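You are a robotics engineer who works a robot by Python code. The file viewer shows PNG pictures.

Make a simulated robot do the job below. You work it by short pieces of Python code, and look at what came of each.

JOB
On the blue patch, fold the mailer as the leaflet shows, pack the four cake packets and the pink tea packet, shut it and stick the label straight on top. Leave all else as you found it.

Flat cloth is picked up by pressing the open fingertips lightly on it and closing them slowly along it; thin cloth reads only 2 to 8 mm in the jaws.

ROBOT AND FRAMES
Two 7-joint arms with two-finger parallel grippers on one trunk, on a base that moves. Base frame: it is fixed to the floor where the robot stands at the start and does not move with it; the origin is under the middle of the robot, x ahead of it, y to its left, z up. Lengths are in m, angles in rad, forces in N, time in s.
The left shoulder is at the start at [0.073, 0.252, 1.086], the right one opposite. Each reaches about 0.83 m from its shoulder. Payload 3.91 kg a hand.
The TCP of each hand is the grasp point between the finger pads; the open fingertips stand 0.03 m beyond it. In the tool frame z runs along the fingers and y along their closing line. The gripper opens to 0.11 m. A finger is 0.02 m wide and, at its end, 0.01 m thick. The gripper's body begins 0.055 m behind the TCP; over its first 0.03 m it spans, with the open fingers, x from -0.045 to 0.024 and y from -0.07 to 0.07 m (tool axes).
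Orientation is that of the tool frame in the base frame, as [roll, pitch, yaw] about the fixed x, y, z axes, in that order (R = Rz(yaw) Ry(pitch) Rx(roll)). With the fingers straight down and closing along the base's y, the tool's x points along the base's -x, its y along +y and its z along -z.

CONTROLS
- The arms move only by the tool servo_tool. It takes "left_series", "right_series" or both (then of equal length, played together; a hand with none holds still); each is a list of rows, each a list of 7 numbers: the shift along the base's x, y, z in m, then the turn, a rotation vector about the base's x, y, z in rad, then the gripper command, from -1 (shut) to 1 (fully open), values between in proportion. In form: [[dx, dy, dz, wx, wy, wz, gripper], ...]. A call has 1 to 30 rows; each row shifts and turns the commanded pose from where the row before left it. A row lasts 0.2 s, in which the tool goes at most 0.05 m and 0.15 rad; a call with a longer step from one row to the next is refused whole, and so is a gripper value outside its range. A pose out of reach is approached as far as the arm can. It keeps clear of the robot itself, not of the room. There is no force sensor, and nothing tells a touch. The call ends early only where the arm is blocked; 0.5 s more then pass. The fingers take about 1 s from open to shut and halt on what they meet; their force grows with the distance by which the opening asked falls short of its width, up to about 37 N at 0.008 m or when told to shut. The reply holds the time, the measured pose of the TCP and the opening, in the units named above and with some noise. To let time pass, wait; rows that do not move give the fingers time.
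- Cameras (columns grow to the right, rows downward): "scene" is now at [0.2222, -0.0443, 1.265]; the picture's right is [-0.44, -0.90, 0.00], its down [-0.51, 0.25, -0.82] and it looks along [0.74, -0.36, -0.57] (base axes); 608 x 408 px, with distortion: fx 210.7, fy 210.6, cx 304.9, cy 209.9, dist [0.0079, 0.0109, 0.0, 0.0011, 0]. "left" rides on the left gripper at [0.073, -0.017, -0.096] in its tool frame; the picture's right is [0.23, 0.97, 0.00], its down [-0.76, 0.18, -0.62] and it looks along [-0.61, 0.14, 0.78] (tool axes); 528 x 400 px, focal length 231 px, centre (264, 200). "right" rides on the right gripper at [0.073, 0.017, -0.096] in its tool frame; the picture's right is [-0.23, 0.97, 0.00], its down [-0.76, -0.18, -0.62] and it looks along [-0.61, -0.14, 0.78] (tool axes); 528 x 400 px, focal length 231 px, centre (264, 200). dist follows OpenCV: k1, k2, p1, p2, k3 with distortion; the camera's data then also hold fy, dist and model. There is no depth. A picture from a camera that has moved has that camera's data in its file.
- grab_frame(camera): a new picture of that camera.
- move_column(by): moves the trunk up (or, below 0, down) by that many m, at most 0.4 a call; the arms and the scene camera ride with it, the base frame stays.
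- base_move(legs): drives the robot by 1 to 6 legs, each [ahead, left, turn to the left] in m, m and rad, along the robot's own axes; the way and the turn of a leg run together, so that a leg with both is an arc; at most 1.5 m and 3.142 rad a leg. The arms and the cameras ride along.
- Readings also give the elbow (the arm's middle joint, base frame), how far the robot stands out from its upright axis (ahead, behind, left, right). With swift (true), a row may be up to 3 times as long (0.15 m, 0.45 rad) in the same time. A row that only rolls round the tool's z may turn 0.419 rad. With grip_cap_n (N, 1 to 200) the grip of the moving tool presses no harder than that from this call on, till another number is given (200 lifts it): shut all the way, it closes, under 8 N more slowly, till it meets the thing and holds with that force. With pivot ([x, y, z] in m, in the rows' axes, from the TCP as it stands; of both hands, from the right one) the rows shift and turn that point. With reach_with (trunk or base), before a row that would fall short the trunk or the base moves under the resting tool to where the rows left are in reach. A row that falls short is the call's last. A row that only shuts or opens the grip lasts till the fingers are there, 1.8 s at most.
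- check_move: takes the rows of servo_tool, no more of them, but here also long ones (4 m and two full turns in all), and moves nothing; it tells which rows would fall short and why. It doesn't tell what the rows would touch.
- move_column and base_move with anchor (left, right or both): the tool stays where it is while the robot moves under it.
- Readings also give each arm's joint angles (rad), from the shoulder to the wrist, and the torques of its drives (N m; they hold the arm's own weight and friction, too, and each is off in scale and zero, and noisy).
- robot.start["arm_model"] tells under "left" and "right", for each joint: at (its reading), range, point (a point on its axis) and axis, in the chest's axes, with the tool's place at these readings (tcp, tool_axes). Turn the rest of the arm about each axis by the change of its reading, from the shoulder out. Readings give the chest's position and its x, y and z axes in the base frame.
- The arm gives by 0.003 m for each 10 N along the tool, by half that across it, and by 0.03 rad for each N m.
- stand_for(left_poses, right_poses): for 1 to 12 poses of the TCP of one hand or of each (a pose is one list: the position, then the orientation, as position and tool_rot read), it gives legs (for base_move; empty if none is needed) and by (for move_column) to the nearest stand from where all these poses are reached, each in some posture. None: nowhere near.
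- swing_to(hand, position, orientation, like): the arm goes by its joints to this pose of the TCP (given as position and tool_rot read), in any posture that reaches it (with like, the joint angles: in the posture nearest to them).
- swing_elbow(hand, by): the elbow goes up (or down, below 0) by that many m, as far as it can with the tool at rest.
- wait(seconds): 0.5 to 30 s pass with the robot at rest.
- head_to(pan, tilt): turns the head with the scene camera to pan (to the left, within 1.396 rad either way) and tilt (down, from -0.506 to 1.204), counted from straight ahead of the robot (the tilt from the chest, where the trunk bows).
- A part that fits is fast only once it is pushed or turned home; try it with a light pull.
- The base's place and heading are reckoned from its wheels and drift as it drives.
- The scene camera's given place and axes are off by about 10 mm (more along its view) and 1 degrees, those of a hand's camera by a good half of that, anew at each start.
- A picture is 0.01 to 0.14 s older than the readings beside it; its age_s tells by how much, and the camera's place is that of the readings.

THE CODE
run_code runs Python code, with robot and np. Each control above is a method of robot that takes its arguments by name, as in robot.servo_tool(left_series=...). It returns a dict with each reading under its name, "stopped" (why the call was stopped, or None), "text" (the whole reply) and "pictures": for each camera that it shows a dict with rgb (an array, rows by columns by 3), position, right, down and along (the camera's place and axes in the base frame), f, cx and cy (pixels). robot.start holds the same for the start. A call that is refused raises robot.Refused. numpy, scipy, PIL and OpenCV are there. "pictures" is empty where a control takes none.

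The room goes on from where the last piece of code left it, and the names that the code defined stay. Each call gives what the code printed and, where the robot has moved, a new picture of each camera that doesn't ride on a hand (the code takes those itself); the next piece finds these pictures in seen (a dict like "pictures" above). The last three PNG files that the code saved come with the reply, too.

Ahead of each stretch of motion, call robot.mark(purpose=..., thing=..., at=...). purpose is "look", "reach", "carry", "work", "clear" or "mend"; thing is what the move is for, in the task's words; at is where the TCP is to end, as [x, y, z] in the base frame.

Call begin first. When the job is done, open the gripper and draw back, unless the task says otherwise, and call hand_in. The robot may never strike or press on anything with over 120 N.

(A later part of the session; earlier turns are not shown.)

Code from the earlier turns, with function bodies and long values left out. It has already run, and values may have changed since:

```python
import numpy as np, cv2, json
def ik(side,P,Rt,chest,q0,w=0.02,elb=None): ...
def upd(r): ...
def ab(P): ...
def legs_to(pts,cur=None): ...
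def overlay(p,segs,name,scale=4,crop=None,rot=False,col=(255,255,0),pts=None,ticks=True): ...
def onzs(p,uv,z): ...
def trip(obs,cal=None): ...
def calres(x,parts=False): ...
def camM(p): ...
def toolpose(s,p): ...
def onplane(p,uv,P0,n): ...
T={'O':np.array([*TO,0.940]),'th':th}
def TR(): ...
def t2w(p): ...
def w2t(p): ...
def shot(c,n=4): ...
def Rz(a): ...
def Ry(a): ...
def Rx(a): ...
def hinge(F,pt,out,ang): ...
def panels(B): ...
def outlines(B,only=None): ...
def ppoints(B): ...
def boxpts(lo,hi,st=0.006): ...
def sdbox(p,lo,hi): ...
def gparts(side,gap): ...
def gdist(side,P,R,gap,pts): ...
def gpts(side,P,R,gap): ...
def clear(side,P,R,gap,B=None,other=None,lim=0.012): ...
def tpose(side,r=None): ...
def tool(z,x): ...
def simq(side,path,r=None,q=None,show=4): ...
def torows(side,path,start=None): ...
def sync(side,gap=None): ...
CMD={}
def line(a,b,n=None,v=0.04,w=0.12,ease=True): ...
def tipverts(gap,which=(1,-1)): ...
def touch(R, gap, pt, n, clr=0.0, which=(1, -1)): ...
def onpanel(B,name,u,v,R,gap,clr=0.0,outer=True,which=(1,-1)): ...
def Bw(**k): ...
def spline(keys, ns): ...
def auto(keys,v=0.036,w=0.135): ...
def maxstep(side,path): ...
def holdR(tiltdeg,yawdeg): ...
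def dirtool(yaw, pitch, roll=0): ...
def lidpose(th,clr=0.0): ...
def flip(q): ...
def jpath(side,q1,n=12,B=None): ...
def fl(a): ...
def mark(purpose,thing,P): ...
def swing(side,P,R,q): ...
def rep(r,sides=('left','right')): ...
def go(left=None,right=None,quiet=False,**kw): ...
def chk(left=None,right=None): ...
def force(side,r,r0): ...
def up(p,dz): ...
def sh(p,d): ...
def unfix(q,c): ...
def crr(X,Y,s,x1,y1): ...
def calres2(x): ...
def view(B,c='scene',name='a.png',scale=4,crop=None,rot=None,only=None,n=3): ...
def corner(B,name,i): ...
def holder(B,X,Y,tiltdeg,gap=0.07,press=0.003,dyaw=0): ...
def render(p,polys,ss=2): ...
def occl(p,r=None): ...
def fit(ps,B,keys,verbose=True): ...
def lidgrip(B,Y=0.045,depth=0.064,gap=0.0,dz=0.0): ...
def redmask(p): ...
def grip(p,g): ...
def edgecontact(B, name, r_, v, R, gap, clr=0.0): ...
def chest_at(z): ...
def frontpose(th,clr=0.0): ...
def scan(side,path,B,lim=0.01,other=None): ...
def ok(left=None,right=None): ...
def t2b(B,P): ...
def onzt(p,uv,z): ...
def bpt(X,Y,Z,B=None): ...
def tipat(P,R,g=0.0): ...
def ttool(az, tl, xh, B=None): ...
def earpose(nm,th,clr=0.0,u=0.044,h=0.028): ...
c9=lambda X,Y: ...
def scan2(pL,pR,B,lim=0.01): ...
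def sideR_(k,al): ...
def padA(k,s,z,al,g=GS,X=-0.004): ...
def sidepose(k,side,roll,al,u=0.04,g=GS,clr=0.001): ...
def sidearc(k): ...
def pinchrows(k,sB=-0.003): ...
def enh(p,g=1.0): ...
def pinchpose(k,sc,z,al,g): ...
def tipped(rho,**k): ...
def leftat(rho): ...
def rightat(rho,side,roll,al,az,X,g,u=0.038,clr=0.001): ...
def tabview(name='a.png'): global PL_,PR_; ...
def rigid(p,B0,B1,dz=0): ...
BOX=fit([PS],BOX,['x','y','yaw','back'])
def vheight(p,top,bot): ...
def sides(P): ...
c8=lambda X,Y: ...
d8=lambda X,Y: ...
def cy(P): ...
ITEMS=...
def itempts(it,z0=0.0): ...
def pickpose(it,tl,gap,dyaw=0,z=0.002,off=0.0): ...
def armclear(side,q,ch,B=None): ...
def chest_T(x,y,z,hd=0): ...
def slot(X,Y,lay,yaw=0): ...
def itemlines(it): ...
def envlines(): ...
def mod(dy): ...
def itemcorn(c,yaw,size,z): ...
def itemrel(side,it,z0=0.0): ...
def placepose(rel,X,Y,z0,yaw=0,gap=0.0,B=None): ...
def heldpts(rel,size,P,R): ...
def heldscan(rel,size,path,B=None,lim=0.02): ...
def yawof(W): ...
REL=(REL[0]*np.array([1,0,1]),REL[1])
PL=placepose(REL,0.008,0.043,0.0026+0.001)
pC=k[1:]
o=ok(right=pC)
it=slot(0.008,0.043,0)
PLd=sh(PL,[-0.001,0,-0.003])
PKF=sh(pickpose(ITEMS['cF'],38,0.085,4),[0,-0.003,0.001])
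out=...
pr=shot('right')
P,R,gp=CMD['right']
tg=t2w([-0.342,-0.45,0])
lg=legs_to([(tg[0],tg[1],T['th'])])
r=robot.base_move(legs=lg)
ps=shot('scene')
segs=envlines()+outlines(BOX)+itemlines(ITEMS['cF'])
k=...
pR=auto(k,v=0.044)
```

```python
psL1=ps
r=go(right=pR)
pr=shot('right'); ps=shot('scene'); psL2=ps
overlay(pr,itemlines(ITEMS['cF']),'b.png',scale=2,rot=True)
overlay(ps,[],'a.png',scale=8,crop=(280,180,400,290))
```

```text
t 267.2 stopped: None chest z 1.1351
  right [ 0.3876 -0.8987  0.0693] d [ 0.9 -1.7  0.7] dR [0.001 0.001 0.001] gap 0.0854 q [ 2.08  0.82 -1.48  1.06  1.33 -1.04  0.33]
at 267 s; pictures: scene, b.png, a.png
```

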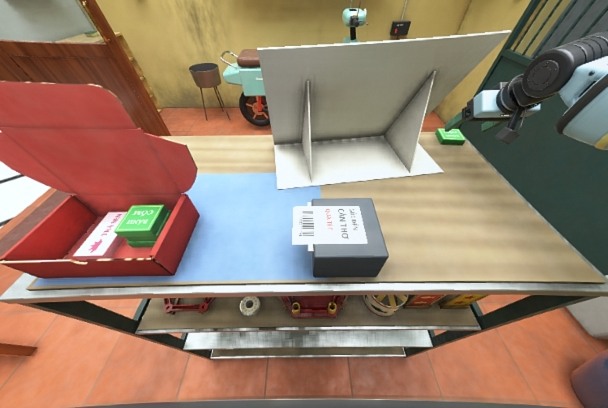

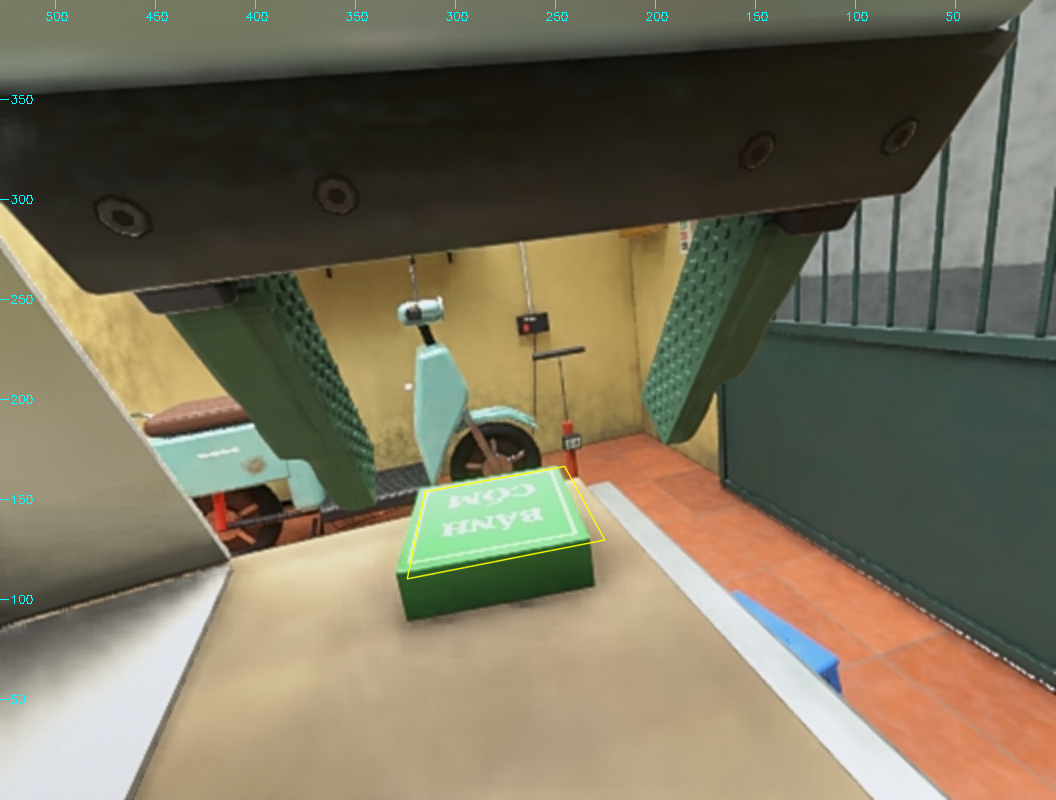

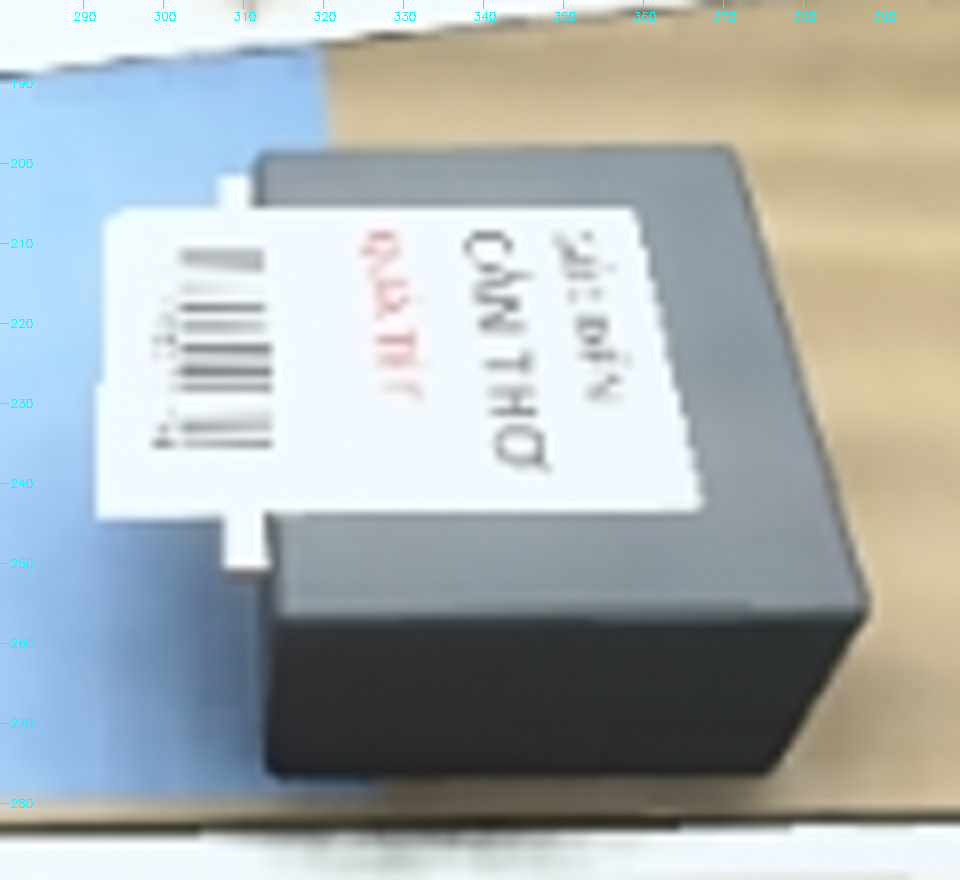

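```python
pts=[(419,487),(556,465),(590,540),(398,571)]
W=np.array([onzt(pr,crr(X,Y,2,528,400),0.0158) for X,Y in pts]); print(np.round(W,4),W.mean(0),yawof(W))
Wb=np.array([onzt(pr,crr(X,Y,2,528,400),0.0) for X,Y in [(408,619),(594,585)]]); print(Wb)
print('leaflet',onzt(pr,crr(231,566,2,528,400),0.002),onzt(pr,crr(132,799,2,528,400),0.002))
ITEMS['cF']['c']=W.mean(0)[:2]; ITEMS['cF']['yaw']=float(yawof(W)[1])
assert np.linalg.norm(ITEMS['cF']['c']-[0.4265,-0.893])<0.01 and abs(ITEMS['cF']['yaw']+7)<4
PK=sh(pickpose(ITEMS['cF'],38,0.085,2),[0,0.0,0.0005])
dn=[(PK[0]+[-0.009,0,0.018],PK[1],0.085),(PK[0]+[-0.002,0,0.005],PK[1],0.085),PK]
print(scan('right',dn,BOX,0.025)); assert ok(right=dn)
r=go(right=dn+[grip(PK,0.0)],grip_cap_n=8)
pr=shot('right')
overlay(pr,itemlines(ITEMS['cF']),'b.png',scale=2,rot=True)
```

```text
[[ 0.465  -0.8647  0.0158]
 [ 0.4549 -0.9235  0.0158]
 [ 0.3943 -0.915   0.0158]
 [ 0.405  -0.857   0.0158]] [ 0.4298 -0.89    0.0158] (array([ -9.8,  -8. , -10.4,  -7.3]), np.float64(-8.884079226993233))
[[ 0.4032 -0.8568  0.    ]
 [ 0.3942 -0.9145  0.    ]]
leaflet [ 0.4623 -0.788   0.002 ] [ 0.3686 -0.8001  0.002 ]
right (np.float64(0.026), np.float64(0.068), 3) [(0, 'tip/table:20.4 body/leaflet:10.1'), (1, 'tip/table:7.4 body/leaflet:10.5'), (2, 'tip/table:2.8 body/leaflet:11.0')]
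None
t 270.1 stopped: None chest z 1.1358
  right [ 0.4136 -0.8901  0.0321] d [ 1.5 -2.2 -0. ] dR [-0.001 -0.001 -0.002] gap 0.0596 q [ 2.05  0.72 -1.56  0.92  1.32 -0.95  0.39]
at 270 s; pictures: scene, b.png
```

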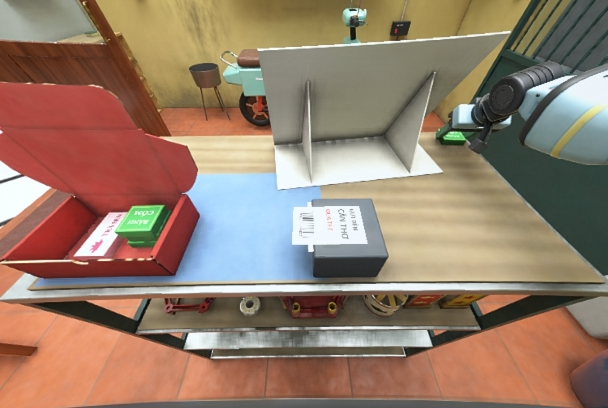

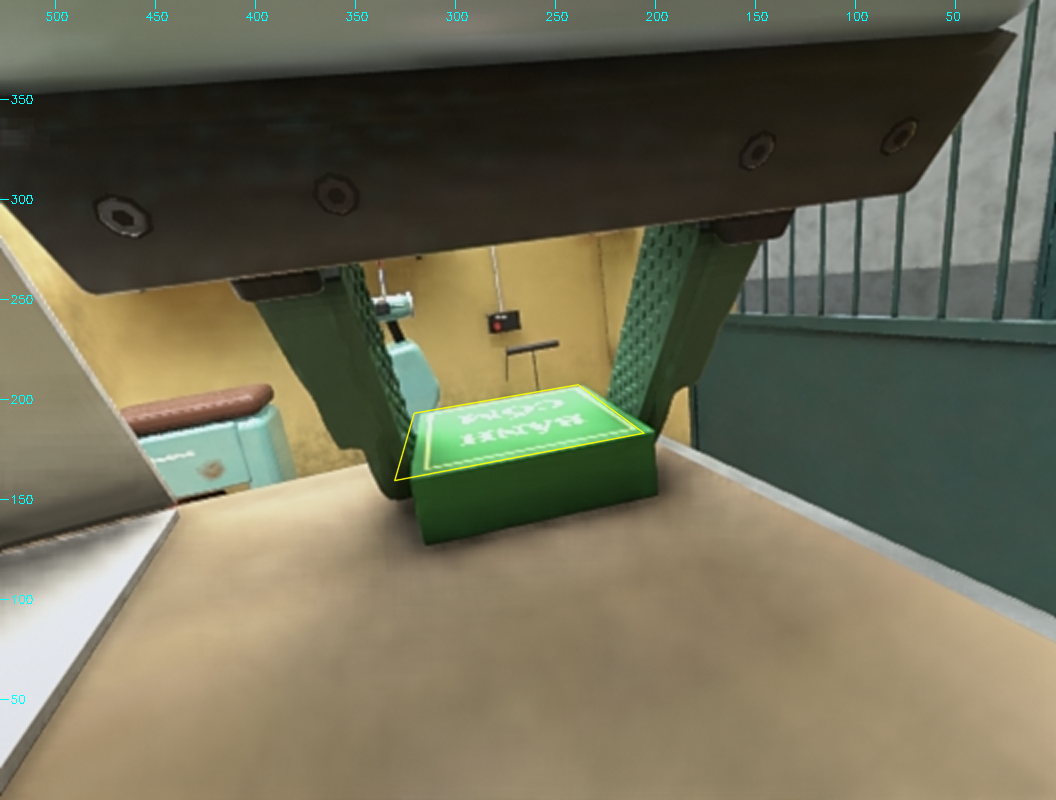

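```python
P,R=tpose('right'); ITEMS['cF']['yaw']=float(np.degrees(np.arctan2(-R[0,1],R[1,1]))); print(ITEMS['cF'])
REL=itemrel('right',ITEMS['cF']); REL=(REL[0]*np.array([1,0,1]),REL[1]); print(REL)
pn=panels(BOX)
for n in ('back','lid','tuck','dustL','dustR','front','sideL','stripL'):
    print(n,[np.round(np.asarray(x),4).tolist() for x in pn[n]] if not isinstance(pn[n],dict) else pn[n])
print(pinchpose('L',0.003,0.02,0,0.0) if True else '')
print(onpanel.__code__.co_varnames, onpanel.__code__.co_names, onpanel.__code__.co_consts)
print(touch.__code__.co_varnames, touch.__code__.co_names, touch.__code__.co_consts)
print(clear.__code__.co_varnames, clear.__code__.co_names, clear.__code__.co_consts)
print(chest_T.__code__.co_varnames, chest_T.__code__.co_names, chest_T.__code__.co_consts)
```

```text
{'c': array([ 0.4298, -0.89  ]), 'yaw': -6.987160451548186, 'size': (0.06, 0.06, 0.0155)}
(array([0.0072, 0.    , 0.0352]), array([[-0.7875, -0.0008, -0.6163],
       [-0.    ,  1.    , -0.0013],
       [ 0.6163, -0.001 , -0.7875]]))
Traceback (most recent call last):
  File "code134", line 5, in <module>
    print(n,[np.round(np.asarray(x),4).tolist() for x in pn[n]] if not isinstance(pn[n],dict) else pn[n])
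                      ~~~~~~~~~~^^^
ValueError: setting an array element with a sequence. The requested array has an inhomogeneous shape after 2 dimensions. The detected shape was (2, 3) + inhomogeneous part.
at 270 s; pictures: none, as the robot has not moved
```

```python
for n in ('back','lid','tuck','dustL','dustR','front','sideL','stripL'):
    print(n,pn[n])
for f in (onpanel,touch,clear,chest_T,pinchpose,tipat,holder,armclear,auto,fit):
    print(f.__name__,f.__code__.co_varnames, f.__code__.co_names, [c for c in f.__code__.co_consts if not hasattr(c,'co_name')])
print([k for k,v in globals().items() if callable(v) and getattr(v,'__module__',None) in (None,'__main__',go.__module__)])
```

```text
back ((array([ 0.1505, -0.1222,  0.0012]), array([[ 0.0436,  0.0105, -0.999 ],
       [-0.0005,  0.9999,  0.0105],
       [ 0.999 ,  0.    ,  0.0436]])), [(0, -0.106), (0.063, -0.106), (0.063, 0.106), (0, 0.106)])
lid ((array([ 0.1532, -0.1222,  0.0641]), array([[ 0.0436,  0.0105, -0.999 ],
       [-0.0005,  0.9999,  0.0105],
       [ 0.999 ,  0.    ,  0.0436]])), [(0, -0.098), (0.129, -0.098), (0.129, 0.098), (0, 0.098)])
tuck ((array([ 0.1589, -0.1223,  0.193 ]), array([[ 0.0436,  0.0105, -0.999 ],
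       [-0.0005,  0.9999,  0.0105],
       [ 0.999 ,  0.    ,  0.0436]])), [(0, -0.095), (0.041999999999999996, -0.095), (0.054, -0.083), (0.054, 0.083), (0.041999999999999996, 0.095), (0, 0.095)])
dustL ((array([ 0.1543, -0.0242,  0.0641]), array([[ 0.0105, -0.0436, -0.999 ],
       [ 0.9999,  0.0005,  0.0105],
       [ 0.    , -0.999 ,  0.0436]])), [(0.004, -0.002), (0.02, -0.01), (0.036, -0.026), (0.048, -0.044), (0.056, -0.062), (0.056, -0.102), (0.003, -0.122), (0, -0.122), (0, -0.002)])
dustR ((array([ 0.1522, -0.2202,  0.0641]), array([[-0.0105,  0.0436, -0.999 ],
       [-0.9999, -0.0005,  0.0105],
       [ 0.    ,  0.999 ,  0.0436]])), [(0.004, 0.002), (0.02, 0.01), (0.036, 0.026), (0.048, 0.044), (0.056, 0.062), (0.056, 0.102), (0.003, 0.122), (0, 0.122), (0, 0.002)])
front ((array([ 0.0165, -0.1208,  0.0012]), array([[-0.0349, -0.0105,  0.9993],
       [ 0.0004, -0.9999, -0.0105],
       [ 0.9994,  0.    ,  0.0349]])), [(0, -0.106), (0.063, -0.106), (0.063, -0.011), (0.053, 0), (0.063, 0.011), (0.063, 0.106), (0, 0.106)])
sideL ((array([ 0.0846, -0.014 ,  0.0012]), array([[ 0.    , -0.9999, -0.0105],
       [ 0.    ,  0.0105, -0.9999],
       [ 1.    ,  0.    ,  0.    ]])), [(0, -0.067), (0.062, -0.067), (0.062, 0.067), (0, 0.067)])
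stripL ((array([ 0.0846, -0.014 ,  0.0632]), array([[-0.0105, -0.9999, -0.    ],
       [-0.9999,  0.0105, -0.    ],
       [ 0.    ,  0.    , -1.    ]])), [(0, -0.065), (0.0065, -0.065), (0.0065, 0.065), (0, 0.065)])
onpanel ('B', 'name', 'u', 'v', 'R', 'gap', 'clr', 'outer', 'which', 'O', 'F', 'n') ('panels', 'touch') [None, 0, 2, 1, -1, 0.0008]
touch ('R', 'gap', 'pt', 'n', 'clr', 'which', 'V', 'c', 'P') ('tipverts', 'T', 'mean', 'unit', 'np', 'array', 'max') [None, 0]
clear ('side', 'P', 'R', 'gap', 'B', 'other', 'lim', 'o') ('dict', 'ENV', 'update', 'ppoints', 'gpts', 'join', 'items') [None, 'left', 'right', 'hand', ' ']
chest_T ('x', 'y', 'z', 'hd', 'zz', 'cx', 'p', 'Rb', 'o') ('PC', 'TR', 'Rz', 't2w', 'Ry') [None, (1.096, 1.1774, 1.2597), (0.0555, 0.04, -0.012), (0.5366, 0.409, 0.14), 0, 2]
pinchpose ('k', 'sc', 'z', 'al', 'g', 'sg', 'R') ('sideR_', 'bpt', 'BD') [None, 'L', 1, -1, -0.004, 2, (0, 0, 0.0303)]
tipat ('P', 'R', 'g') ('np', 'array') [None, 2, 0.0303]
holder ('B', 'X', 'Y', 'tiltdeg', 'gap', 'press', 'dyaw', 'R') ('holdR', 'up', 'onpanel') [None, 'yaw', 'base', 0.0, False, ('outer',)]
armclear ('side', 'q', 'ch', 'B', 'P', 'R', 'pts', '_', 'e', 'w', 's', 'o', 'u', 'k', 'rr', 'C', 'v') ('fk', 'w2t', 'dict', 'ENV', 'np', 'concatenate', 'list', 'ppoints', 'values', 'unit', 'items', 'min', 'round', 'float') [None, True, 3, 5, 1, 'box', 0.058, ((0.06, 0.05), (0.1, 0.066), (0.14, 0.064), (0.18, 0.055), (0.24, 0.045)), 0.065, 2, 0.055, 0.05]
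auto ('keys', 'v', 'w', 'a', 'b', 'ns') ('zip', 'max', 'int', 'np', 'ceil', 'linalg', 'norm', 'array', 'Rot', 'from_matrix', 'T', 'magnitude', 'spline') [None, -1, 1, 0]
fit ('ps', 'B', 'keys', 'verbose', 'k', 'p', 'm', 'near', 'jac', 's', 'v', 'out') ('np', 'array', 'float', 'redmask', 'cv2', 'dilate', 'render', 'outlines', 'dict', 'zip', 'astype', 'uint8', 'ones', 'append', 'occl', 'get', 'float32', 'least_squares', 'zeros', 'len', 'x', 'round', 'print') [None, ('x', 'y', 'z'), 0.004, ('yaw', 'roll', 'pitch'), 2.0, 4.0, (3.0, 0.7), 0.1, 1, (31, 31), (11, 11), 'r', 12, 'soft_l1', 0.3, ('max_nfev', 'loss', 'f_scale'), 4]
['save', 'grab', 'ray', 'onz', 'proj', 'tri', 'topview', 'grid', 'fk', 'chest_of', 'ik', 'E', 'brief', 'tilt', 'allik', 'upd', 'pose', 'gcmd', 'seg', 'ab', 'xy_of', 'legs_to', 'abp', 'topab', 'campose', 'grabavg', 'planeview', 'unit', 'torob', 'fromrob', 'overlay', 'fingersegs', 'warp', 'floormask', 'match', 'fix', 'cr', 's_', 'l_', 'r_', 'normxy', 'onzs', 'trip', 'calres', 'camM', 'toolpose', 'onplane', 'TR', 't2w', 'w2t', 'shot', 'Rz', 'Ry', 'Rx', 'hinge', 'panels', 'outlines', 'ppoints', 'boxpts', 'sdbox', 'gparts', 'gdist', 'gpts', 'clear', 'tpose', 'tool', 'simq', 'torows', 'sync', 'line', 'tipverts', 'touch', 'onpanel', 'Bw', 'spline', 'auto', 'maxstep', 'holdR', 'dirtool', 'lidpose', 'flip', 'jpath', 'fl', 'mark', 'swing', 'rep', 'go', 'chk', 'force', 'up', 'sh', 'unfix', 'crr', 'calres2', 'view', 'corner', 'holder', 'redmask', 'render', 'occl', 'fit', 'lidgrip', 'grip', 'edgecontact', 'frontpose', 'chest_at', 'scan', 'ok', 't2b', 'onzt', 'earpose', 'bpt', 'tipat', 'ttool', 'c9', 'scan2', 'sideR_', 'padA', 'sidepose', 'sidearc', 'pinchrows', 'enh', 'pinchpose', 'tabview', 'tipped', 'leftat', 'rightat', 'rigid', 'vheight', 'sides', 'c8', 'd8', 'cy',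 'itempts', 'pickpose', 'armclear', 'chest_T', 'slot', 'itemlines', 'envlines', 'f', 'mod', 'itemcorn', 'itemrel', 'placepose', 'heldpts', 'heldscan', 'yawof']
at 270 s; pictures: none, as the robot has not moved
```

```python
def Bm(B,**k):
    b=dict(B); b.update(k); return b
def simq2(side,path,ch,q,show=3,B=None,quiet=False):
    q=np.array(q,float); Q=[]; E_=[]
    for i,p in enumerate(path):
        q,e1,e2,pts=ik(side,t2w(p[0]),TR()@p[1],ch,q); Q.append(q.copy()); E_.append(max(e1*1000,e2*100))
        if not quiet and (i%show==0 or i==len(path)-1): print(i,np.round(q,2),'err',round(e1*1000,1),round(e2,3),'elb',np.round(w2t(pts[3]),2),'wr',np.round(w2t(pts[5]),2), armclear(side,q,ch,B) if B else '')
    return np.array(Q),np.array(E_)
def tuckgrip(B,side,psi=35,s=0.018,Y=0.0,gap=0.0,dz=0.0):
    O,F=panels(B)['tuck'][0]; t,yv,n=F[:,0],F[:,1],F[:,2]; sg=1 if side=='right' else -1; a=np.radians(psi)
    d=-np.cos(a)*t+sg*np.sin(a)*yv; x=-sg*np.cos(a)*yv-np.sin(a)*t
    return (O+s*t+Y*yv-0.0303*d+[0,0,dz],tool(d,x),gap)
print(np.round(dirtool(90,25,0),2),np.round(dirtool(90,25,90),2),np.round(dirtool(0,25,0),2), np.round(holdR(65,0),2))
B1=Bm(BOX,x=BOX['x']+0.012,y=BOX['y']-0.025)
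PLc=placepose(REL,0.014,0.043,0.0026+0.0172+0.001)
print(clear('right',PLc[0],PLc[1],0.068,BOX,None,0.02))
for th in (0,30,60,80,100):
    b=Bm(B1,tuck=th); p=tuckgrip(b,'right',35,0.018,-0.015)
    print(th,np.round(p[0],3),clear('right',p[0],p[1],0.0025,b,None,0.02))
keys=[PLc,sh(PLc,[-0.02,0,0.09]),(np.array([0.09,-0.16,0.27]),holdR(35,45),0.04),sh(tuckgrip(B1,'right',35,0.018,-0.015),[0,-0.03,0.045])]+[tuckgrip(Bm(B1,tuck=th),'right',35,0.018,-0.015) for th in (0,25,50,75,100)]
path=[]
for a,b in zip(keys,keys[1:]): path+=line(a,b,3)
for xb,yb,zc in [(-0.42,-0.145,1.24),(-0.42,-0.145,1.138),(-0.38,-0.145,1.2)]:
    print(xb,yb,zc); Q,E_=simq2('right',[PLc]+path,chest_T(xb,yb,zc),[2.2,0,-1.6,1.7,1.2,-1.6,1.8],3,B1)
```

```text
[[-0.   -1.    0.  ]
 [ 0.42  0.    0.91]
 [-0.91  0.    0.42]] [[-1.   -0.    0.  ]
 [ 0.   -0.42  0.91]
 [-0.    0.91  0.42]] [[ 0.42 -0.    0.91]
 [ 0.    1.    0.  ]
 [-0.91  0.    0.42]] [[-0.42 -0.    0.91]
 [ 0.    1.    0.  ]
 [-0.91  0.   -0.42]]
tip/earFL:19.2 finger/earFL:14.2 body/earFL:17.1 tip/earBL:19.2 finger/earBL:15.8 finger/sideL:15.6 body/sideL:15.8 tip/stripL:14.9 finger/stripL:9.1 body/stripL:15.8 tip/innerL:14.2 finger/innerL:9.1 body/innerL:15.8
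0 [ 0.172 -0.18   0.236] tip/lid:12.6 tip/tuck:1.2 finger/tuck:1.2 body/tuck:17.7
30 [ 0.151 -0.179  0.231] tip/lid:12.6 tip/tuck:1.2 finger/tuck:1.2 body/tuck:17.7
60 [ 0.134 -0.179  0.216] tip/lid:12.6 tip/tuck:1.2 finger/tuck:1.2 body/tuck:17.7
80 [ 0.129 -0.179  0.202] tip/lid:12.6 tip/tuck:1.2 finger/tuck:1.2 body/tuck:17.7
100 [ 0.128 -0.179  0.187] tip/lid:10.5 tip/tuck:1.2 finger/tuck:1.2 body/tuck:17.7
-0.42 -0.145 1.24
0 [ 1.85 -0.   -1.9   1.59  0.94 -1.32  1.79] err 0.0 0.0 elb [-0.06 -0.37  0.3 ] wr [-0.04 -0.08  0.2 ] {}
3 [ 1.99  0.04 -1.77  1.7   1.09 -1.44  1.75] err 0.0 0.0 elb [-0.07 -0.38  0.35] wr [-0.06 -0.08  0.29] {}
6 [ 2.06  0.47 -1.51  1.74  1.53 -1.18  0.55] err 0.0 0.0 elb [-0.1  -0.52  0.38] wr [ 0.01 -0.24  0.43] {}
9 [ 1.91  0.3  -1.27  0.94  1.96 -1.54 -0.83] err 0.0 0.0 elb [-0.07 -0.47  0.34] wr [ 0.18 -0.32  0.44] {}
12 [ 1.84  0.27 -1.3   0.98  1.93 -1.45 -0.81] err 0.0 0.0 elb [-0.07 -0.46  0.32] wr [ 0.18 -0.29  0.39] {}
15 [ 1.81  0.49 -1.34  1.5   1.6  -1.1  -0.67] err 0.0 0.0 elb [-0.09 -0.53  0.3 ] wr [ 0.09 -0.29  0.38] {}
18 [ 1.72  0.61 -1.37  1.84  1.03 -0.88 -0.45] err 0.0 0.0 elb [-0.11 -0.56  0.28] wr [ 0.02 -0.29  0.33] {}
21 [ 1.48  0.65 -1.32  2.01  0.32 -0.8  -0.31] err 0.0 0.0 elb [-0.12 -0.57  0.21] wr [-0.02 -0.29  0.25] {}
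24 [ 1.15  0.61 -1.19  1.97 -0.42 -0.61 -0.23] err 0.0 0.0 elb [-0.16 -0.56  0.13] wr [-0.03 -0.29  0.17] {}
-0.42 -0.145 1.138
0 [ 2.23  0.05 -1.68  1.78  1.06 -1.56  1.77] err 0.0 0.0 elb [-0.02 -0.38  0.24] wr [-0.04 -0.08  0.2 ] {}
3 [ 2.36  0.05 -1.53  1.78  1.23 -1.67  1.71] err 0.0 0.0 elb [-0.03 -0.38  0.29] wr [-0.06 -0.08  0.29] {}
6 [ 2.36  0.41 -1.2   1.71  1.59 -1.5   0.58] err 0.0 0.0 elb [-0.05 -0.51  0.29] wr [ 0.01 -0.24  0.43] {}
9 [ 2.26  0.28 -1.04  0.99  1.88 -1.74 -0.64] err 0.0 0.0 elb [-0.03 -0.46  0.27] wr [ 0.18 -0.32  0.44] {}
12 [ 2.18  0.27 -1.06  1.09  1.85 -1.65 -0.61] err 0.0 0.0 elb [-0.03 -0.46  0.24] wr [ 0.18 -0.29  0.39] {}
15 [ 2.12  0.45 -1.07  1.56  1.58 -1.39 -0.55] err 0.0 0.0 elb [-0.04 -0.52  0.22] wr [ 0.09 -0.29  0.38] {}
18 [ 2.05  0.57 -1.11  1.92  1.17 -1.18 -0.46] err 0.0 0.0 elb [-0.06 -0.55  0.2 ] wr [ 0.02 -0.29  0.33] {}
21 [ 1.89  0.64 -1.16  2.16  0.59 -1.04 -0.39] err 0.0 0.0 elb [-0.07 -0.57  0.15] wr [-0.02 -0.29  0.25] {'disp': 0.044}
24 [ 1.64  0.65 -1.17  2.21 -0.07 -0.86 -0.38] err 0.0 0.0 elb [-0.09 -0.58  0.08] wr [-0.03 -0.29  0.17] {'table': 0.044, 'disp': 0.031}
-0.38 -0.145 1.2
0 [ 2.04  0.02 -1.81  1.83  0.98 -1.51  1.91] err 0.0 0.0 elb [ 0.   -0.37  0.28] wr [-0.04 -0.08  0.2 ] {}
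3 [ 2.17  0.04 -1.65  1.89  1.15 -1.62  1.87] err 0.0 0.0 elb [-0.01 -0.38  0.33] wr [-0.06 -0.08  0.29] {}
6 [ 2.2   0.49 -1.34  1.91  1.54 -1.35  0.7 ] err 0.0 0.0 elb [-0.04 -0.53  0.34] wr [ 0.01 -0.24  0.43] {}
9 [ 2.03  0.43 -1.14  1.29  1.94 -1.57 -0.57] err 0.0 0.0 elb [-0.02 -0.51  0.3 ] wr [ 0.18 -0.32  0.44] {}
12 [ 1.96  0.4  -1.18  1.34  1.88 -1.48 -0.55] err 0.0 0.0 elb [-0.01 -0.5   0.27] wr [ 0.18 -0.29  0.39] {}
15 [ 1.94  0.55 -1.2   1.75  1.54 -1.23 -0.46] err 0.0 0.0 elb [-0.03 -0.55  0.26] wr [ 0.09 -0.29  0.38] {}
18 [ 1.86  0.65 -1.25  2.07  1.03 -1.08 -0.33] err 0.0 0.0 elb [-0.05 -0.57  0.24] wr [ 0.02 -0.29  0.33] {}
21 [ 1.68  0.69 -1.29  2.26  0.38 -1.01 -0.25] err 0.0 0.0 elb [-0.06 -0.59  0.19] wr [-0.02 -0.29  0.25] {}
24 [ 1.42  0.69 -1.31  2.24 -0.33 -0.86 -0.22] err 0.0 0.0 elb [-0.09 -0.59  0.12] wr [-0.03 -0.29  0.17] {'disp': 0.04}
at 270 s; pictures: none, as the robot has not moved
```

```python
def flappose(B,k,th,s=0.042,h=0.082,yaw=None,tl=58,clr=0.0):
    sg=1 if k=='R' else -1
    if yaw is None: yaw=np.interp(th,[0,60,143],[8,18,42])
    b=Bm(B,**{'dust'+k:th})
    return onpanel(b,'dust'+k,s,sg*h,holdR(tl,sg*(90-yaw)+B['yaw']),0.0,clr,True)
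def lidang(B,phi): return 180-B['back']-phi
B2=Bm(B1,tuck=50)
ch=chest_T(-0.40,-0.145,1.24)
hR=tuckgrip(B2,'right',35,0.018,-0.015); hL=tuckgrip(B2,'left',35,0.018,0.015)
for th in (0,30,60,90,120,143):
    p=flappose(B2,'L',th); b=Bm(B2,dustL=th)
    print('L',th,np.round(p[0],3),clear('left',p[0],p[1],0.0,b,hR,0.025))
for th in (0,60,143):
    p=flappose(B2,'R',th); b=Bm(B2,dustR=th,dustL=95)
    print('R',th,np.round(p[0],3),clear('right',p[0],p[1],0.0,b,hL,0.025))
wp=pinchpose('L',0.003,0.02,0,0.0); print(wp)
keysL=[(bpt(-0.03,0.103,0.075,B1),holdR(30,0),0.03),sh(flappose(B2,'L',0),[-0.04,0.06,0]),flappose(B2,'L',0),flappose(B2,'L',70),flappose(B2,'L',143),hL]
path=[keysL[0]]
for a,b in zip(keysL,keysL[1:]): path+=line(a,b,3)
Q,E_=simq2('left',path,ch,[1.7,0.6,-1.5,1.7,1.5,-1.3,1.1],3,B1)
B3=Bm(B1,dustL=95,dustR=95)
def lidpose2(B,phi,u=0.105,Y=-0.02,tl=45,yaw=95,clr=0.0):
    return onpanel(Bm(B,lid=lidang(B,phi)),'lid',u,Y,holdR(tl,yaw+B['yaw']),0.0,clr,True)
def tuckpush(B,phi,th,s=0.04,Y=-0.02,tl=50,yaw=-25,clr=0.0):
    return onpanel(Bm(B,lid=lidang(B,phi),tuck=th),'tuck',s,Y,holdR(tl,yaw+B['yaw']),0.0,clr,True)
print('lid check',panels(Bm(B3,lid=lidang(B3,0)))['lid'][0])
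for phi,th in [(92,50),(70,50),(50,50),(35,50),(35,80),(35,105),(18,104)]:
    b=Bm(B3,lid=lidang(B3,phi),tuck=th); a=lidpose2(B3,phi); p=tuckpush(B3,min(phi,35),th,0.04 if phi>20 else 0.028)
    print(phi,th,'A',np.round(a[0],3),clear('right',a[0],a[1],0.0,b,p if phi<=35 else None,0.025))
    if phi<=35: print('     B',np.round(p[0],3),clear('left',p[0],p[1],0.0,b,None,0.025))
Q,E_=simq2('left',[hL]+line(hL,tuckpush(B3,35,50),3)+line(tuckpush(B3,35,50),tuckpush(B3,18,104,0.028),3),ch,Q[-1],3,B1)
keysR=[hR,flappose(B2,'R',0),flappose(B2,'R',143),lidpose2(B3,92),lidpose2(B3,35),lidpose2(B3,0)]
path=[keysR[0]]
for a,b in zip(keysR,keysR[1:]): path+=line(a,b,3)
Q,E_=simq2('right',path,ch,[1.72,0.61,-1.37,1.84,1.03,-0.88,-0.45],3,B1)
```

```text
Traceback (most recent call last):
  File "code137", line 12, in <module>
    print('L',th,np.round(p[0],3),clear('left',p[0],p[1],0.0,b,hR,0.025))
                                  ~~~~~^^^^^^^^^^^^^^^^^^^^^^^^^^^^^^^^^
  File "code34", line 74, in clear
    return ' '.join(f'{k}/{n}:{d*1000:.1f}' for n,pts in o.items() for k,d in gdist(side,P,R,gap,pts).items() if d<lim)
           ~~~~~~~~^^^^^^^^^^^^^^^^^^^^^^^^^^^^^^^^^^^^^^^^^^^^^^^^^^^^^^^^^^^^^^^^^^^^^^^^^^^^^^^^^^^^^^^^^^^^^^^^^^^^
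  File "code34", line 74, in <genexpr>
    return ' '.join(f'{k}/{n}:{d*1000:.1f}' for n,pts in o.items() for k,d in gdist(side,P,R,gap,pts).items() if d<lim)
                                                                              ~~~~~^^^^^^^^^^^^^^^^^^
  File "code34", line 66, in gdist
    q=(pts-P)@R; q=q[np.linalg.norm(q-[0,0,-0.1],axis=1)<0.24]
      ~~~~~~~^~
ValueError: matmul: Input operand 1 does not have enough dimensions (has 0, gufunc core with signature (n?,k),(k,m?)->(n?,m?) requires 1)
at 270 s; pictures: none, as the robot has not moved
```

```python
def flappose(B,k,th,s=0.042,h=0.082,yaw=None,tl=58,clr=0.0):
    sg=1 if k=='R' else -1
    if yaw is None: yaw=np.interp(th,[0,60,143],[8,18,42])
    b=Bm(B,**{'dust'+k:th}); R=holdR(tl,sg*(90-yaw)+B['yaw'])
    return (onpanel(b,'dust'+k,s,sg*h,R,0.0,clr,True),R,0.0)
def lidpose2(B,phi,u=0.105,Y=-0.02,tl=45,yaw=95,clr=0.0):
    R=holdR(tl,yaw+B['yaw'])
    return (onpanel(Bm(B,lid=lidang(B,phi)),'lid',u,Y,R,0.0,clr,True),R,0.0)
def tuckpush(B,phi,th,s=0.04,Y=-0.02,tl=50,yaw=-25,clr=0.0):
    R=holdR(tl,yaw+B['yaw'])
    return (onpanel(Bm(B,lid=lidang(B,phi),tuck=th),'tuck',s,Y,R,0.0,clr,True),R,0.0)
for th in (0,30,60,90,120,143):
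    p=flappose(B2,'L',th); b=Bm(B2,dustL=th)
    print('L',th,np.round(p[0],3),clear('left',p[0],p[1],0.0,b,hR,0.025))
for th in (0,60,143):
    p=flappose(B2,'R',th); b=Bm(B2,dustR=th,dustL=95)
    print('R',th,np.round(p[0],3),clear('right',p[0],p[1],0.0,b,hL,0.025))
wp=pinchpose('L',0.003,0.02,0,0.0); print(wp)
keysL=[(bpt(-0.03,0.103,0.075,B1),holdR(30,0),0.03),sh(flappose(B2,'L',0),[-0.04,0.06,0]),flappose(B2,'L',0),flappose(B2,'L',70),flappose(B2,'L',143),hL]
path=[keysL[0]]
for a,b in zip(keysL,keysL[1:]): path+=line(a,b,3)
Q,E_=simq2('left',path,ch,[1.7,0.6,-1.5,1.7,1.5,-1.3,1.1],3,B1)
B3=Bm(B1,dustL=95,dustR=95)
print('lid check',panels(Bm(B3,lid=lidang(B3,0)))['lid'][0])
for phi,th in [(92,50),(70,50),(50,50),(35,50),(35,80),(35,105),(18,104)]:
    b=Bm(B3,lid=lidang(B3,phi),tuck=th); a=lidpose2(B3,phi); p=tuckpush(B3,min(phi,35),th,0.04 if phi>20 else 0.028)
    print(phi,th,'A',np.round(a[0],3),clear('right',a[0],a[1],0.0,b,p if phi<=35 else None,0.025))
    if phi<=35: print('     B',np.round(p[0],3),clear('left',p[0],p[1],0.0,b,None,0.025))
Q,E_=simq2('left',[hL]+line(hL,tuckpush(B3,35,50),3)+line(tuckpush(B3,35,50),tuckpush(B3,18,104,0.028),3),ch,Q[-1],3,B1)
keysR=[hR,flappose(B2,'R',0),flappose(B2,'R',143),lidpose2(B3,92),lidpose2(B3,35),lidpose2(B3,0)]
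path=[keysR[0]]
for a,b in zip(keysR,keysR[1:]): path+=line(a,b,3)
Q,E_=simq2('right',path,ch,[1.72,0.61,-1.37,1.84,1.03,-0.88,-0.45],3,B1)
```

```text
L 0 [0.178 0.017 0.161] tip/dustL:-1.7 finger/dustL:4.1
L 30 [0.154 0.017 0.162] tip/dustL:0.3 finger/dustL:8.7
L 60 [0.132 0.004 0.163] tip/dustL:0.4 finger/dustL:15.3
L 90 [ 0.117 -0.017  0.163] tip/dustL:0.6 finger/dustL:21.1
L 120 [ 0.116 -0.043  0.163] tip/dustL:1.1
L 143 [ 0.122 -0.059  0.163] tip/lid:20.6 tip/dustL:0.7 finger/dustL:23.9
R 0 [ 0.175 -0.312  0.161] tip/dustR:-1.7 finger/dustR:4.1
R 60 [ 0.128 -0.298  0.163] tip/dustR:0.4 finger/dustR:15.3
R 143 [ 0.12  -0.234  0.163] tip/lid:20.6 tip/dustR:0.7 finger/dustR:23.9
(array([ 0.0806, -0.017 ,  0.0515]), array([[-0.9999,  0.0105,  0.    ],
       [ 0.0105,  0.9999,  0.    ],
       [ 0.    ,  0.    , -1.    ]]), 0.0)
0 [ 1.7   0.57 -1.63  2.06  0.93 -1.48  1.54] err 0.0 0.0 elb [-0.08  0.26  0.26] wr [-0.03 -0.04  0.24] {}
3 [ 1.37  0.91 -1.03  1.49  2.15 -1.17 -1.06] err 0.0 0.0 elb [-0.16  0.35  0.21] wr [0.12 0.24 0.26] {}
6 [ 1.44  0.72 -1.07  1.34  2.08 -1.15 -1.02] err 0.0 0.0 elb [-0.12  0.31  0.21] wr [0.16 0.18 0.26] {}
9 [ 1.41  0.9  -1.14  1.78  1.84 -0.82 -0.55] err 0.0 0.0 elb [-0.16  0.35  0.22] wr [0.07 0.15 0.26] {}
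12 [ 1.38  0.78 -1.15  2.01  1.02 -0.83  0.38] err 0.0 0.0 elb [-0.14  0.32  0.2 ] wr [0.02 0.06 0.26] {}
15 [ 1.7   0.62 -1.35  1.91  1.01 -0.91 -0.43] err 0.0 0.0 elb [-0.09  0.28  0.27] wr [ 0.03 -0.    0.33] {}
lid check (array([ 0.1652, -0.1472,  0.0641]), array([[-0.9999,  0.0105, -0.    ],
       [ 0.0105,  0.9999,  0.    ],
       [ 0.    ,  0.    , -1.    ]]))
92 50 A [ 0.181 -0.188  0.189] tip/lid:0.7 finger/lid:-2.9 body/lid:15.9 tip/tuck:1.3 finger/tuck:-2.8 body/tuck:-6.5 body/dustR:22.8
70 50 A [ 0.141 -0.187  0.187] tip/lid:0.3 finger/lid:3.8 body/lid:21.3 tip/tuck:8.8 finger/tuck:5.1 body/tuck:8.2
50 50 A [ 0.107 -0.187  0.172] tip/lid:0.2 finger/lid:9.6 tip/tuck:13.6 finger/tuck:11.2
35 50 A [ 0.087 -0.187  0.154] tip/lid:-0.1 finger/lid:14.2 tip/tuck:15.4 finger/tuck:15.5
     B [-0.001 -0.156  0.154] tip/tuck:0.8 finger/tuck:23.1
35 80 A [ 0.087 -0.187  0.154] tip/lid:-0.1 finger/lid:14.2 tip/tuck:15.4 finger/tuck:15.5
     B [ 0.007 -0.156  0.132] tip/tuck:0.7
35 105 A [ 0.087 -0.187  0.154] tip/lid:-0.1 finger/lid:14.2 tip/tuck:15.4 finger/tuck:15.5
     B [ 0.019 -0.156  0.122] tip/tuck:0.5 finger/tuck:23.1
18 104 A [ 0.07  -0.187  0.127] tip/lid:0.5 finger/lid:18.3 tip/tuck:16.1 finger/tuck:20.0
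     B [ 0.011 -0.156  0.095] tip/front:4.4 tip/lid:16.0 finger/lid:19.0 tip/tuck:0.7 finger/tuck:18.8
0 [ 1.7   0.62 -1.35  1.91  1.01 -0.91 -0.43] err 0.0 0.0 elb [-0.09  0.28  0.27] wr [ 0.03 -0.    0.33] {}
3 [ 1.29  0.31 -1.19  2.3   0.46 -1.74  1.11] err 0.0 0.0 elb [-0.09  0.18  0.15] wr [-0.13 -0.09  0.28] {}
6 [ 1.2   0.36 -1.28  2.24  0.33 -1.59  1.1 ] err 0.0 0.0 elb [-0.11  0.2   0.12] wr [-0.12 -0.09  0.22] {}
0 [ 1.71  0.63 -1.37  1.92  1.   -0.91 -0.39] err 0.0 0.0 elb [-0.09 -0.57  0.28] wr [ 0.02 -0.29  0.33] {}
3 [ 1.42  0.74 -1.04  1.38  2.05 -1.14 -0.99] err 0.0 0.0 elb [-0.12 -0.6   0.21] wr [ 0.15 -0.47  0.26] {}
6 [ 1.29  0.76 -1.05  2.02  0.99 -0.9   0.37] err 0.0 0.0 elb [-0.14 -0.61  0.18] wr [ 0.01 -0.35  0.26] {}
9 [ 1.55  0.32 -0.97  1.13  1.76 -1.45 -0.92] err 0.0 0.0 elb [-0.06 -0.48  0.23] wr [ 0.19 -0.32  0.32] {}
12 [ 1.37  0.52 -0.98  1.65  1.7  -1.32 -0.66] err 0.0 0.0 elb [-0.09 -0.54  0.18] wr [ 0.1  -0.32  0.29] {}
15 [ 1.25  0.57 -1.02  1.74  1.63 -1.23 -0.68] err 0.0 0.0 elb [-0.12 -0.55  0.15] wr [ 0.07 -0.32  0.23] {}
at 270 s; pictures: none, as the robot has not moved
```

```python
g=0.0
PLc=placepose(REL,0.014,0.043,0.0026+0.0172+0.001)
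k=[grip(CMD['right'],g),(PK[0]+[-0.02,-0.006,0.028],PK[1],g),(np.array([0.33,-0.898,0.078]),holdR(38,-4),g),(np.array([0.24,-0.865,0.10]),holdR(38,-4),g),(np.array([0.155,-0.72,0.128]),holdR(38,-3),g),(np.array([0.115,-0.54,0.142]),PLc[1],g),(np.array([0.112,-0.395,0.142]),PLc[1],g)]
pC=auto(k,v=0.044)
print(scan('right',[grip(p,0.06) for p in pC],BOX,0.025)); hs=heldscan(REL,ITEMS['cF']['size'],pC,lim=0.03); print(hs); o=ok(right=pC); print(o,len(pC))
ride=[sh(pC[-1],[-0.058*t,0.311*t,0]) for t in np.linspace(0,1,12)]
hs2=heldscan(REL,ITEMS['cF']['size'],ride,lim=0.035); print(hs2); 
for p in ride: print(clear('right',p[0],p[1],0.06,BOX,None,0.03),end='|')
```

```text
right (np.float64(0.048), np.float64(0.025), 19) [(0, 'body/leaflet:17.4')]
None
[]
True 19
[(2, 'dustR', np.float64(33.4)), (3, 'dustR', np.float64(12.6)), (4, 'dustR', np.float64(16.6)), (5, 'lid', np.float64(22.6)), (5, 'dustR', np.float64(22.2)), (6, 'lid', np.float64(27.8)), (6, 'dustR', np.float64(27.8)), (7, 'lid', np.float64(33.3)), (7, 'dustR', np.float64(33.3))]
||||||||||||
at 270 s; pictures: scene
```

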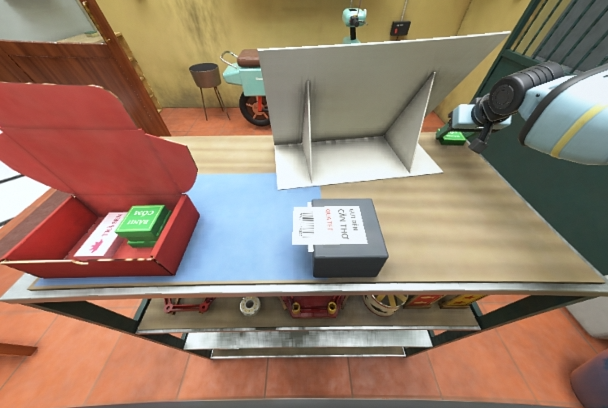

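```python
k=[grip(CMD['right'],g),(PK[0]+[-0.02,-0.006,0.028],PK[1],g),(np.array([0.33,-0.898,0.078]),holdR(38,-4),g),(np.array([0.24,-0.865,0.10]),holdR(38,-4),g),(np.array([0.15,-0.72,0.13]),holdR(38,-3),g),(np.array([0.105,-0.54,0.144]),PLc[1],g),(np.array([0.094,-0.398,0.142]),PLc[1],g)]
pC=auto(k,v=0.043)
print(maxstep('right',pC)); assert ok(right=pC)
mark('carry','cake packet into the mailer',PLc[0])
r=go(right=pC)
assert r['stopped'] is None and r['right_finger_gap']>0.055
tg=t2w([-0.40,-0.148,0]); lg=legs_to([(tg[0],tg[1],T['th'])]); print(lg)
r=robot.base_move(legs=lg); upd(r); rep(r); sync('right',0.0); sync('left',0.0)
print(r['robot x, y, heading'], w2t(np.r_[r['robot x, y, heading'][:2],0.9445]))
pr=shot('right'); ps=shot('scene')
it=slot(0.010,0.043,0); it['size']=ITEMS['tea']['size']
overlay(pr,outlines(BOX)+itemlines(it),'b.png',scale=2,rot=True)
```

```text
(np.float64(0.038), np.float64(0.025), 20)
t 274.6 stopped: None chest z 1.1373
  right [ 0.0958 -0.3969  0.1432] d [1.8 1.1 1.2] dR [-0.003  0.002 -0.001] gap 0.0596 q [ 2.34  0.06 -1.48  1.91  1.24 -1.75  1.81]
[[-0.05821726798506414, 0.30815211915951246, 0.0023747934743179044]]
t 277.7 stopped: None chest z 1.1398
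  left [-0.1029  0.2605  0.0846] d [-50.9 302.8   1.1] dR [-0.    -0.002 -0.006] gap 0.0001 q [ 1.92  2.02 -1.17  2.46  1.88 -1.33 -0.14]
  right [ 0.0418 -0.0953  0.1431] d [-52.2 302.7   1.1] dR [-0.002  0.002 -0.005] gap 0.0596 q [ 2.34  0.06 -1.48  1.91  1.24 -1.75  1.81]
[0.3548, 0.6788, -0.405] [-0.399  -0.1521  0.    ]
at 278 s; pictures: scene, b.png
```

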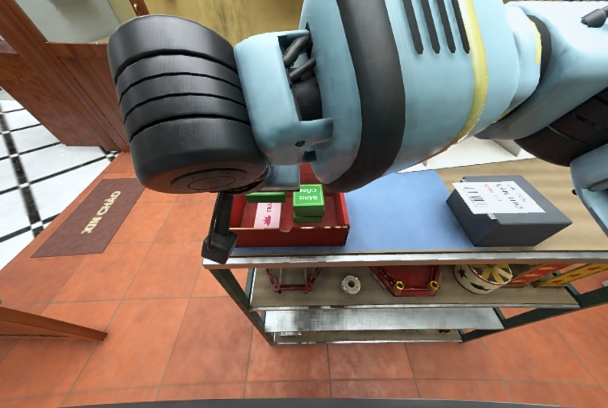

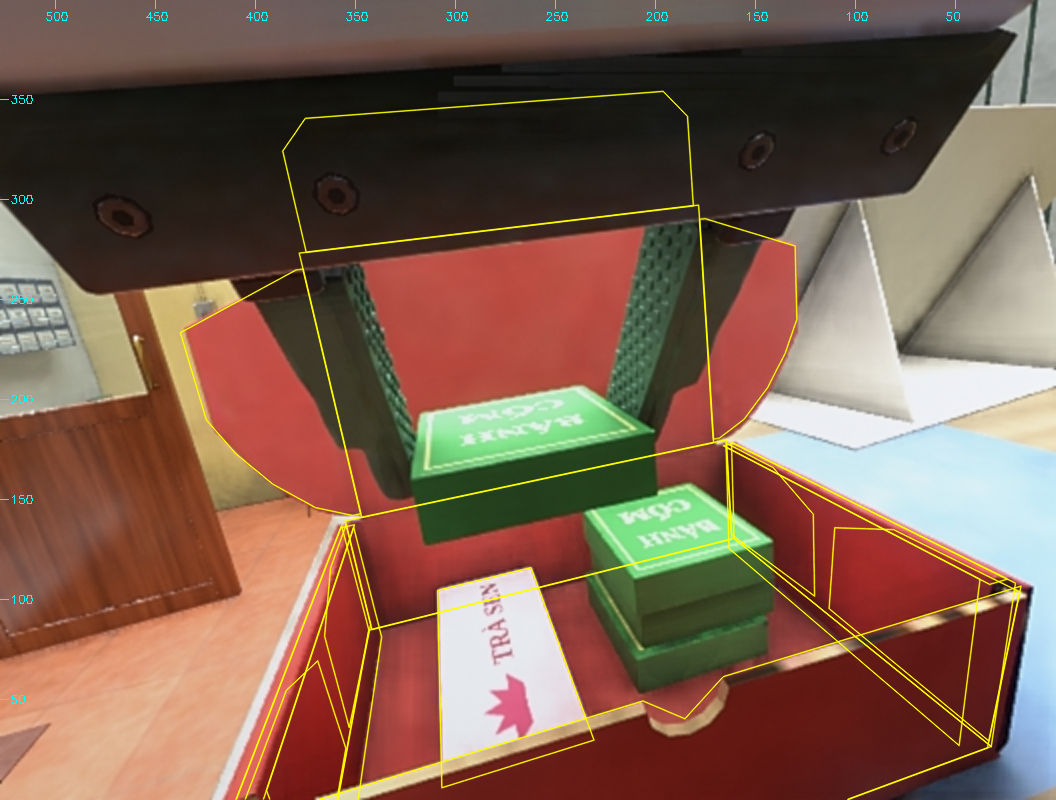

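```python
PLc=placepose(REL,0.013,0.044,0.0026+0.0172+0.0015)
k=[CMD['right'],(PLc[0]+[-0.016,-0.003,0.058],PLc[1],0.0),(PLc[0]+[-0.002,0,0.025],PLc[1],0.0),(PLc[0]+[0,0,0.006],PLc[1],0.0),PLc]
pC=k[1:]
print(maxstep('right',pC),scan('right',[grip(p,0.06) for p in pC],BOX,0.015),heldscan(REL,ITEMS['cF']['size'],pC)); o=ok(right=pC); assert o
r=go(right=pC)
pr=shot('right')
overlay(pr,outlines(BOX),'b.png',scale=2,rot=True)
```

```text
right (np.float64(0.042), np.float64(0.006), 4) [(1, 'finger/stripL:14.7 finger/innerL:14.7'), (2, 'finger/stripL:12.2 finger/innerL:12.2'), (3, 'finger/stripL:12.1 finger/innerL:12.1')]
(np.float64(0.042), np.float64(0.006), 4) None []
t 278.8 stopped: None chest z 1.1405
  right [ 0.0848 -0.0803  0.0545] d [ 3.8 -2.8  1.1] dR [-0.001  0.001  0.002] gap 0.0596 q [ 2.19  0.02 -1.65  1.8   1.04 -1.61  1.78]
at 279 s; pictures: scene, b.png
```

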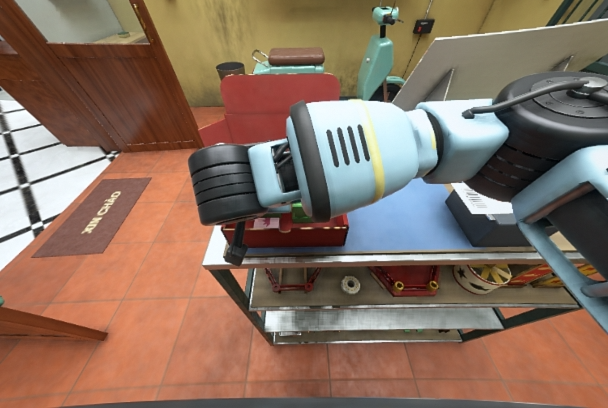

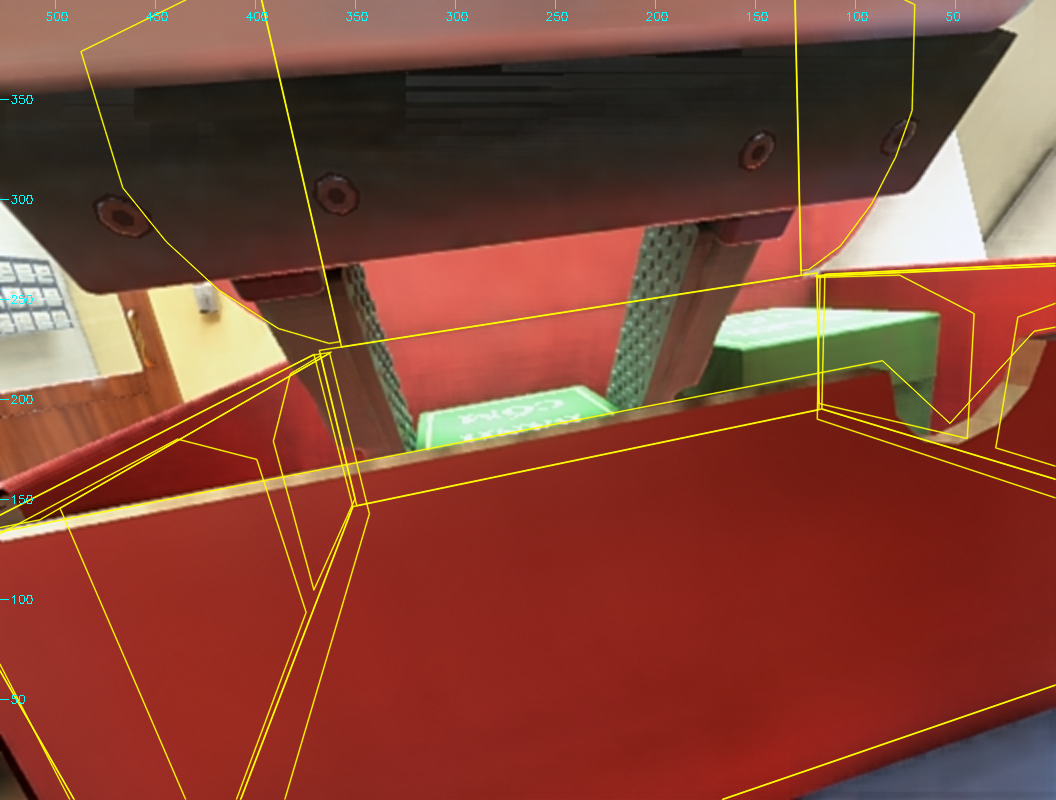

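```python
PLd=sh(PLc,[-0.001,0.002,-0.0025])
out=[PLd,grip(PLd,0.067),(PLd[0]+[-0.008,0,0.028],PLc[1],0.067),(PLd[0]+[-0.02,0,0.06],PLc[1],0.067)]
assert ok(right=out)
mark('clear','cake packet in the mailer',out[-1][0]+[0,0,0.1])
r=go(right=out)
assert r['stopped'] is None
r=robot.move_column(by=0.10); upd(r); rep(r); sync('right',0.067); sync('left',0.0)
print(r['chest axes'], r['head pan, tilt'])
pr=shot('right'); ps=shot('scene'); pl=shot('left')
overlay(pr,outlines(BOX),'b.png',scale=2,rot=True)
overlay(pl,outlines(BOX),'c.png',scale=2,rot=True)
```

```text
t 280.4 stopped: None chest z 1.138
  right [ 0.0611 -0.0779  0.1132] d [ 1.2 -2.5  2.3] dR [0.    0.002 0.005] gap 0.0668 q [ 2.28  0.02 -1.53  1.84  1.16 -1.71  1.78]
t 282.1 stopped: None chest z 1.2459
  left [-0.1003  0.2591  0.1831] d [ 2.3 -1.5 98.4] dR [-0.003  0.003  0.   ] gap 0.0001 q [ 1.15  1.96 -0.85  2.36  1.88 -1.12 -0.14]
  right [ 0.0621 -0.0764  0.2095] d [ 2.2 -0.9 98.6] dR [ 0.     0.004 -0.   ] gap 0.0668 q [ 1.63 -0.04 -1.24  1.71  0.75 -1.93  1.44]
[[0.8964, -0.3894, -0.2116], [0.3984, 0.9172, -0.0002], [0.1942, -0.0842, 0.9774]] [0.002, 0.85]
at 282 s; pictures: scene, b.png, c.png
```

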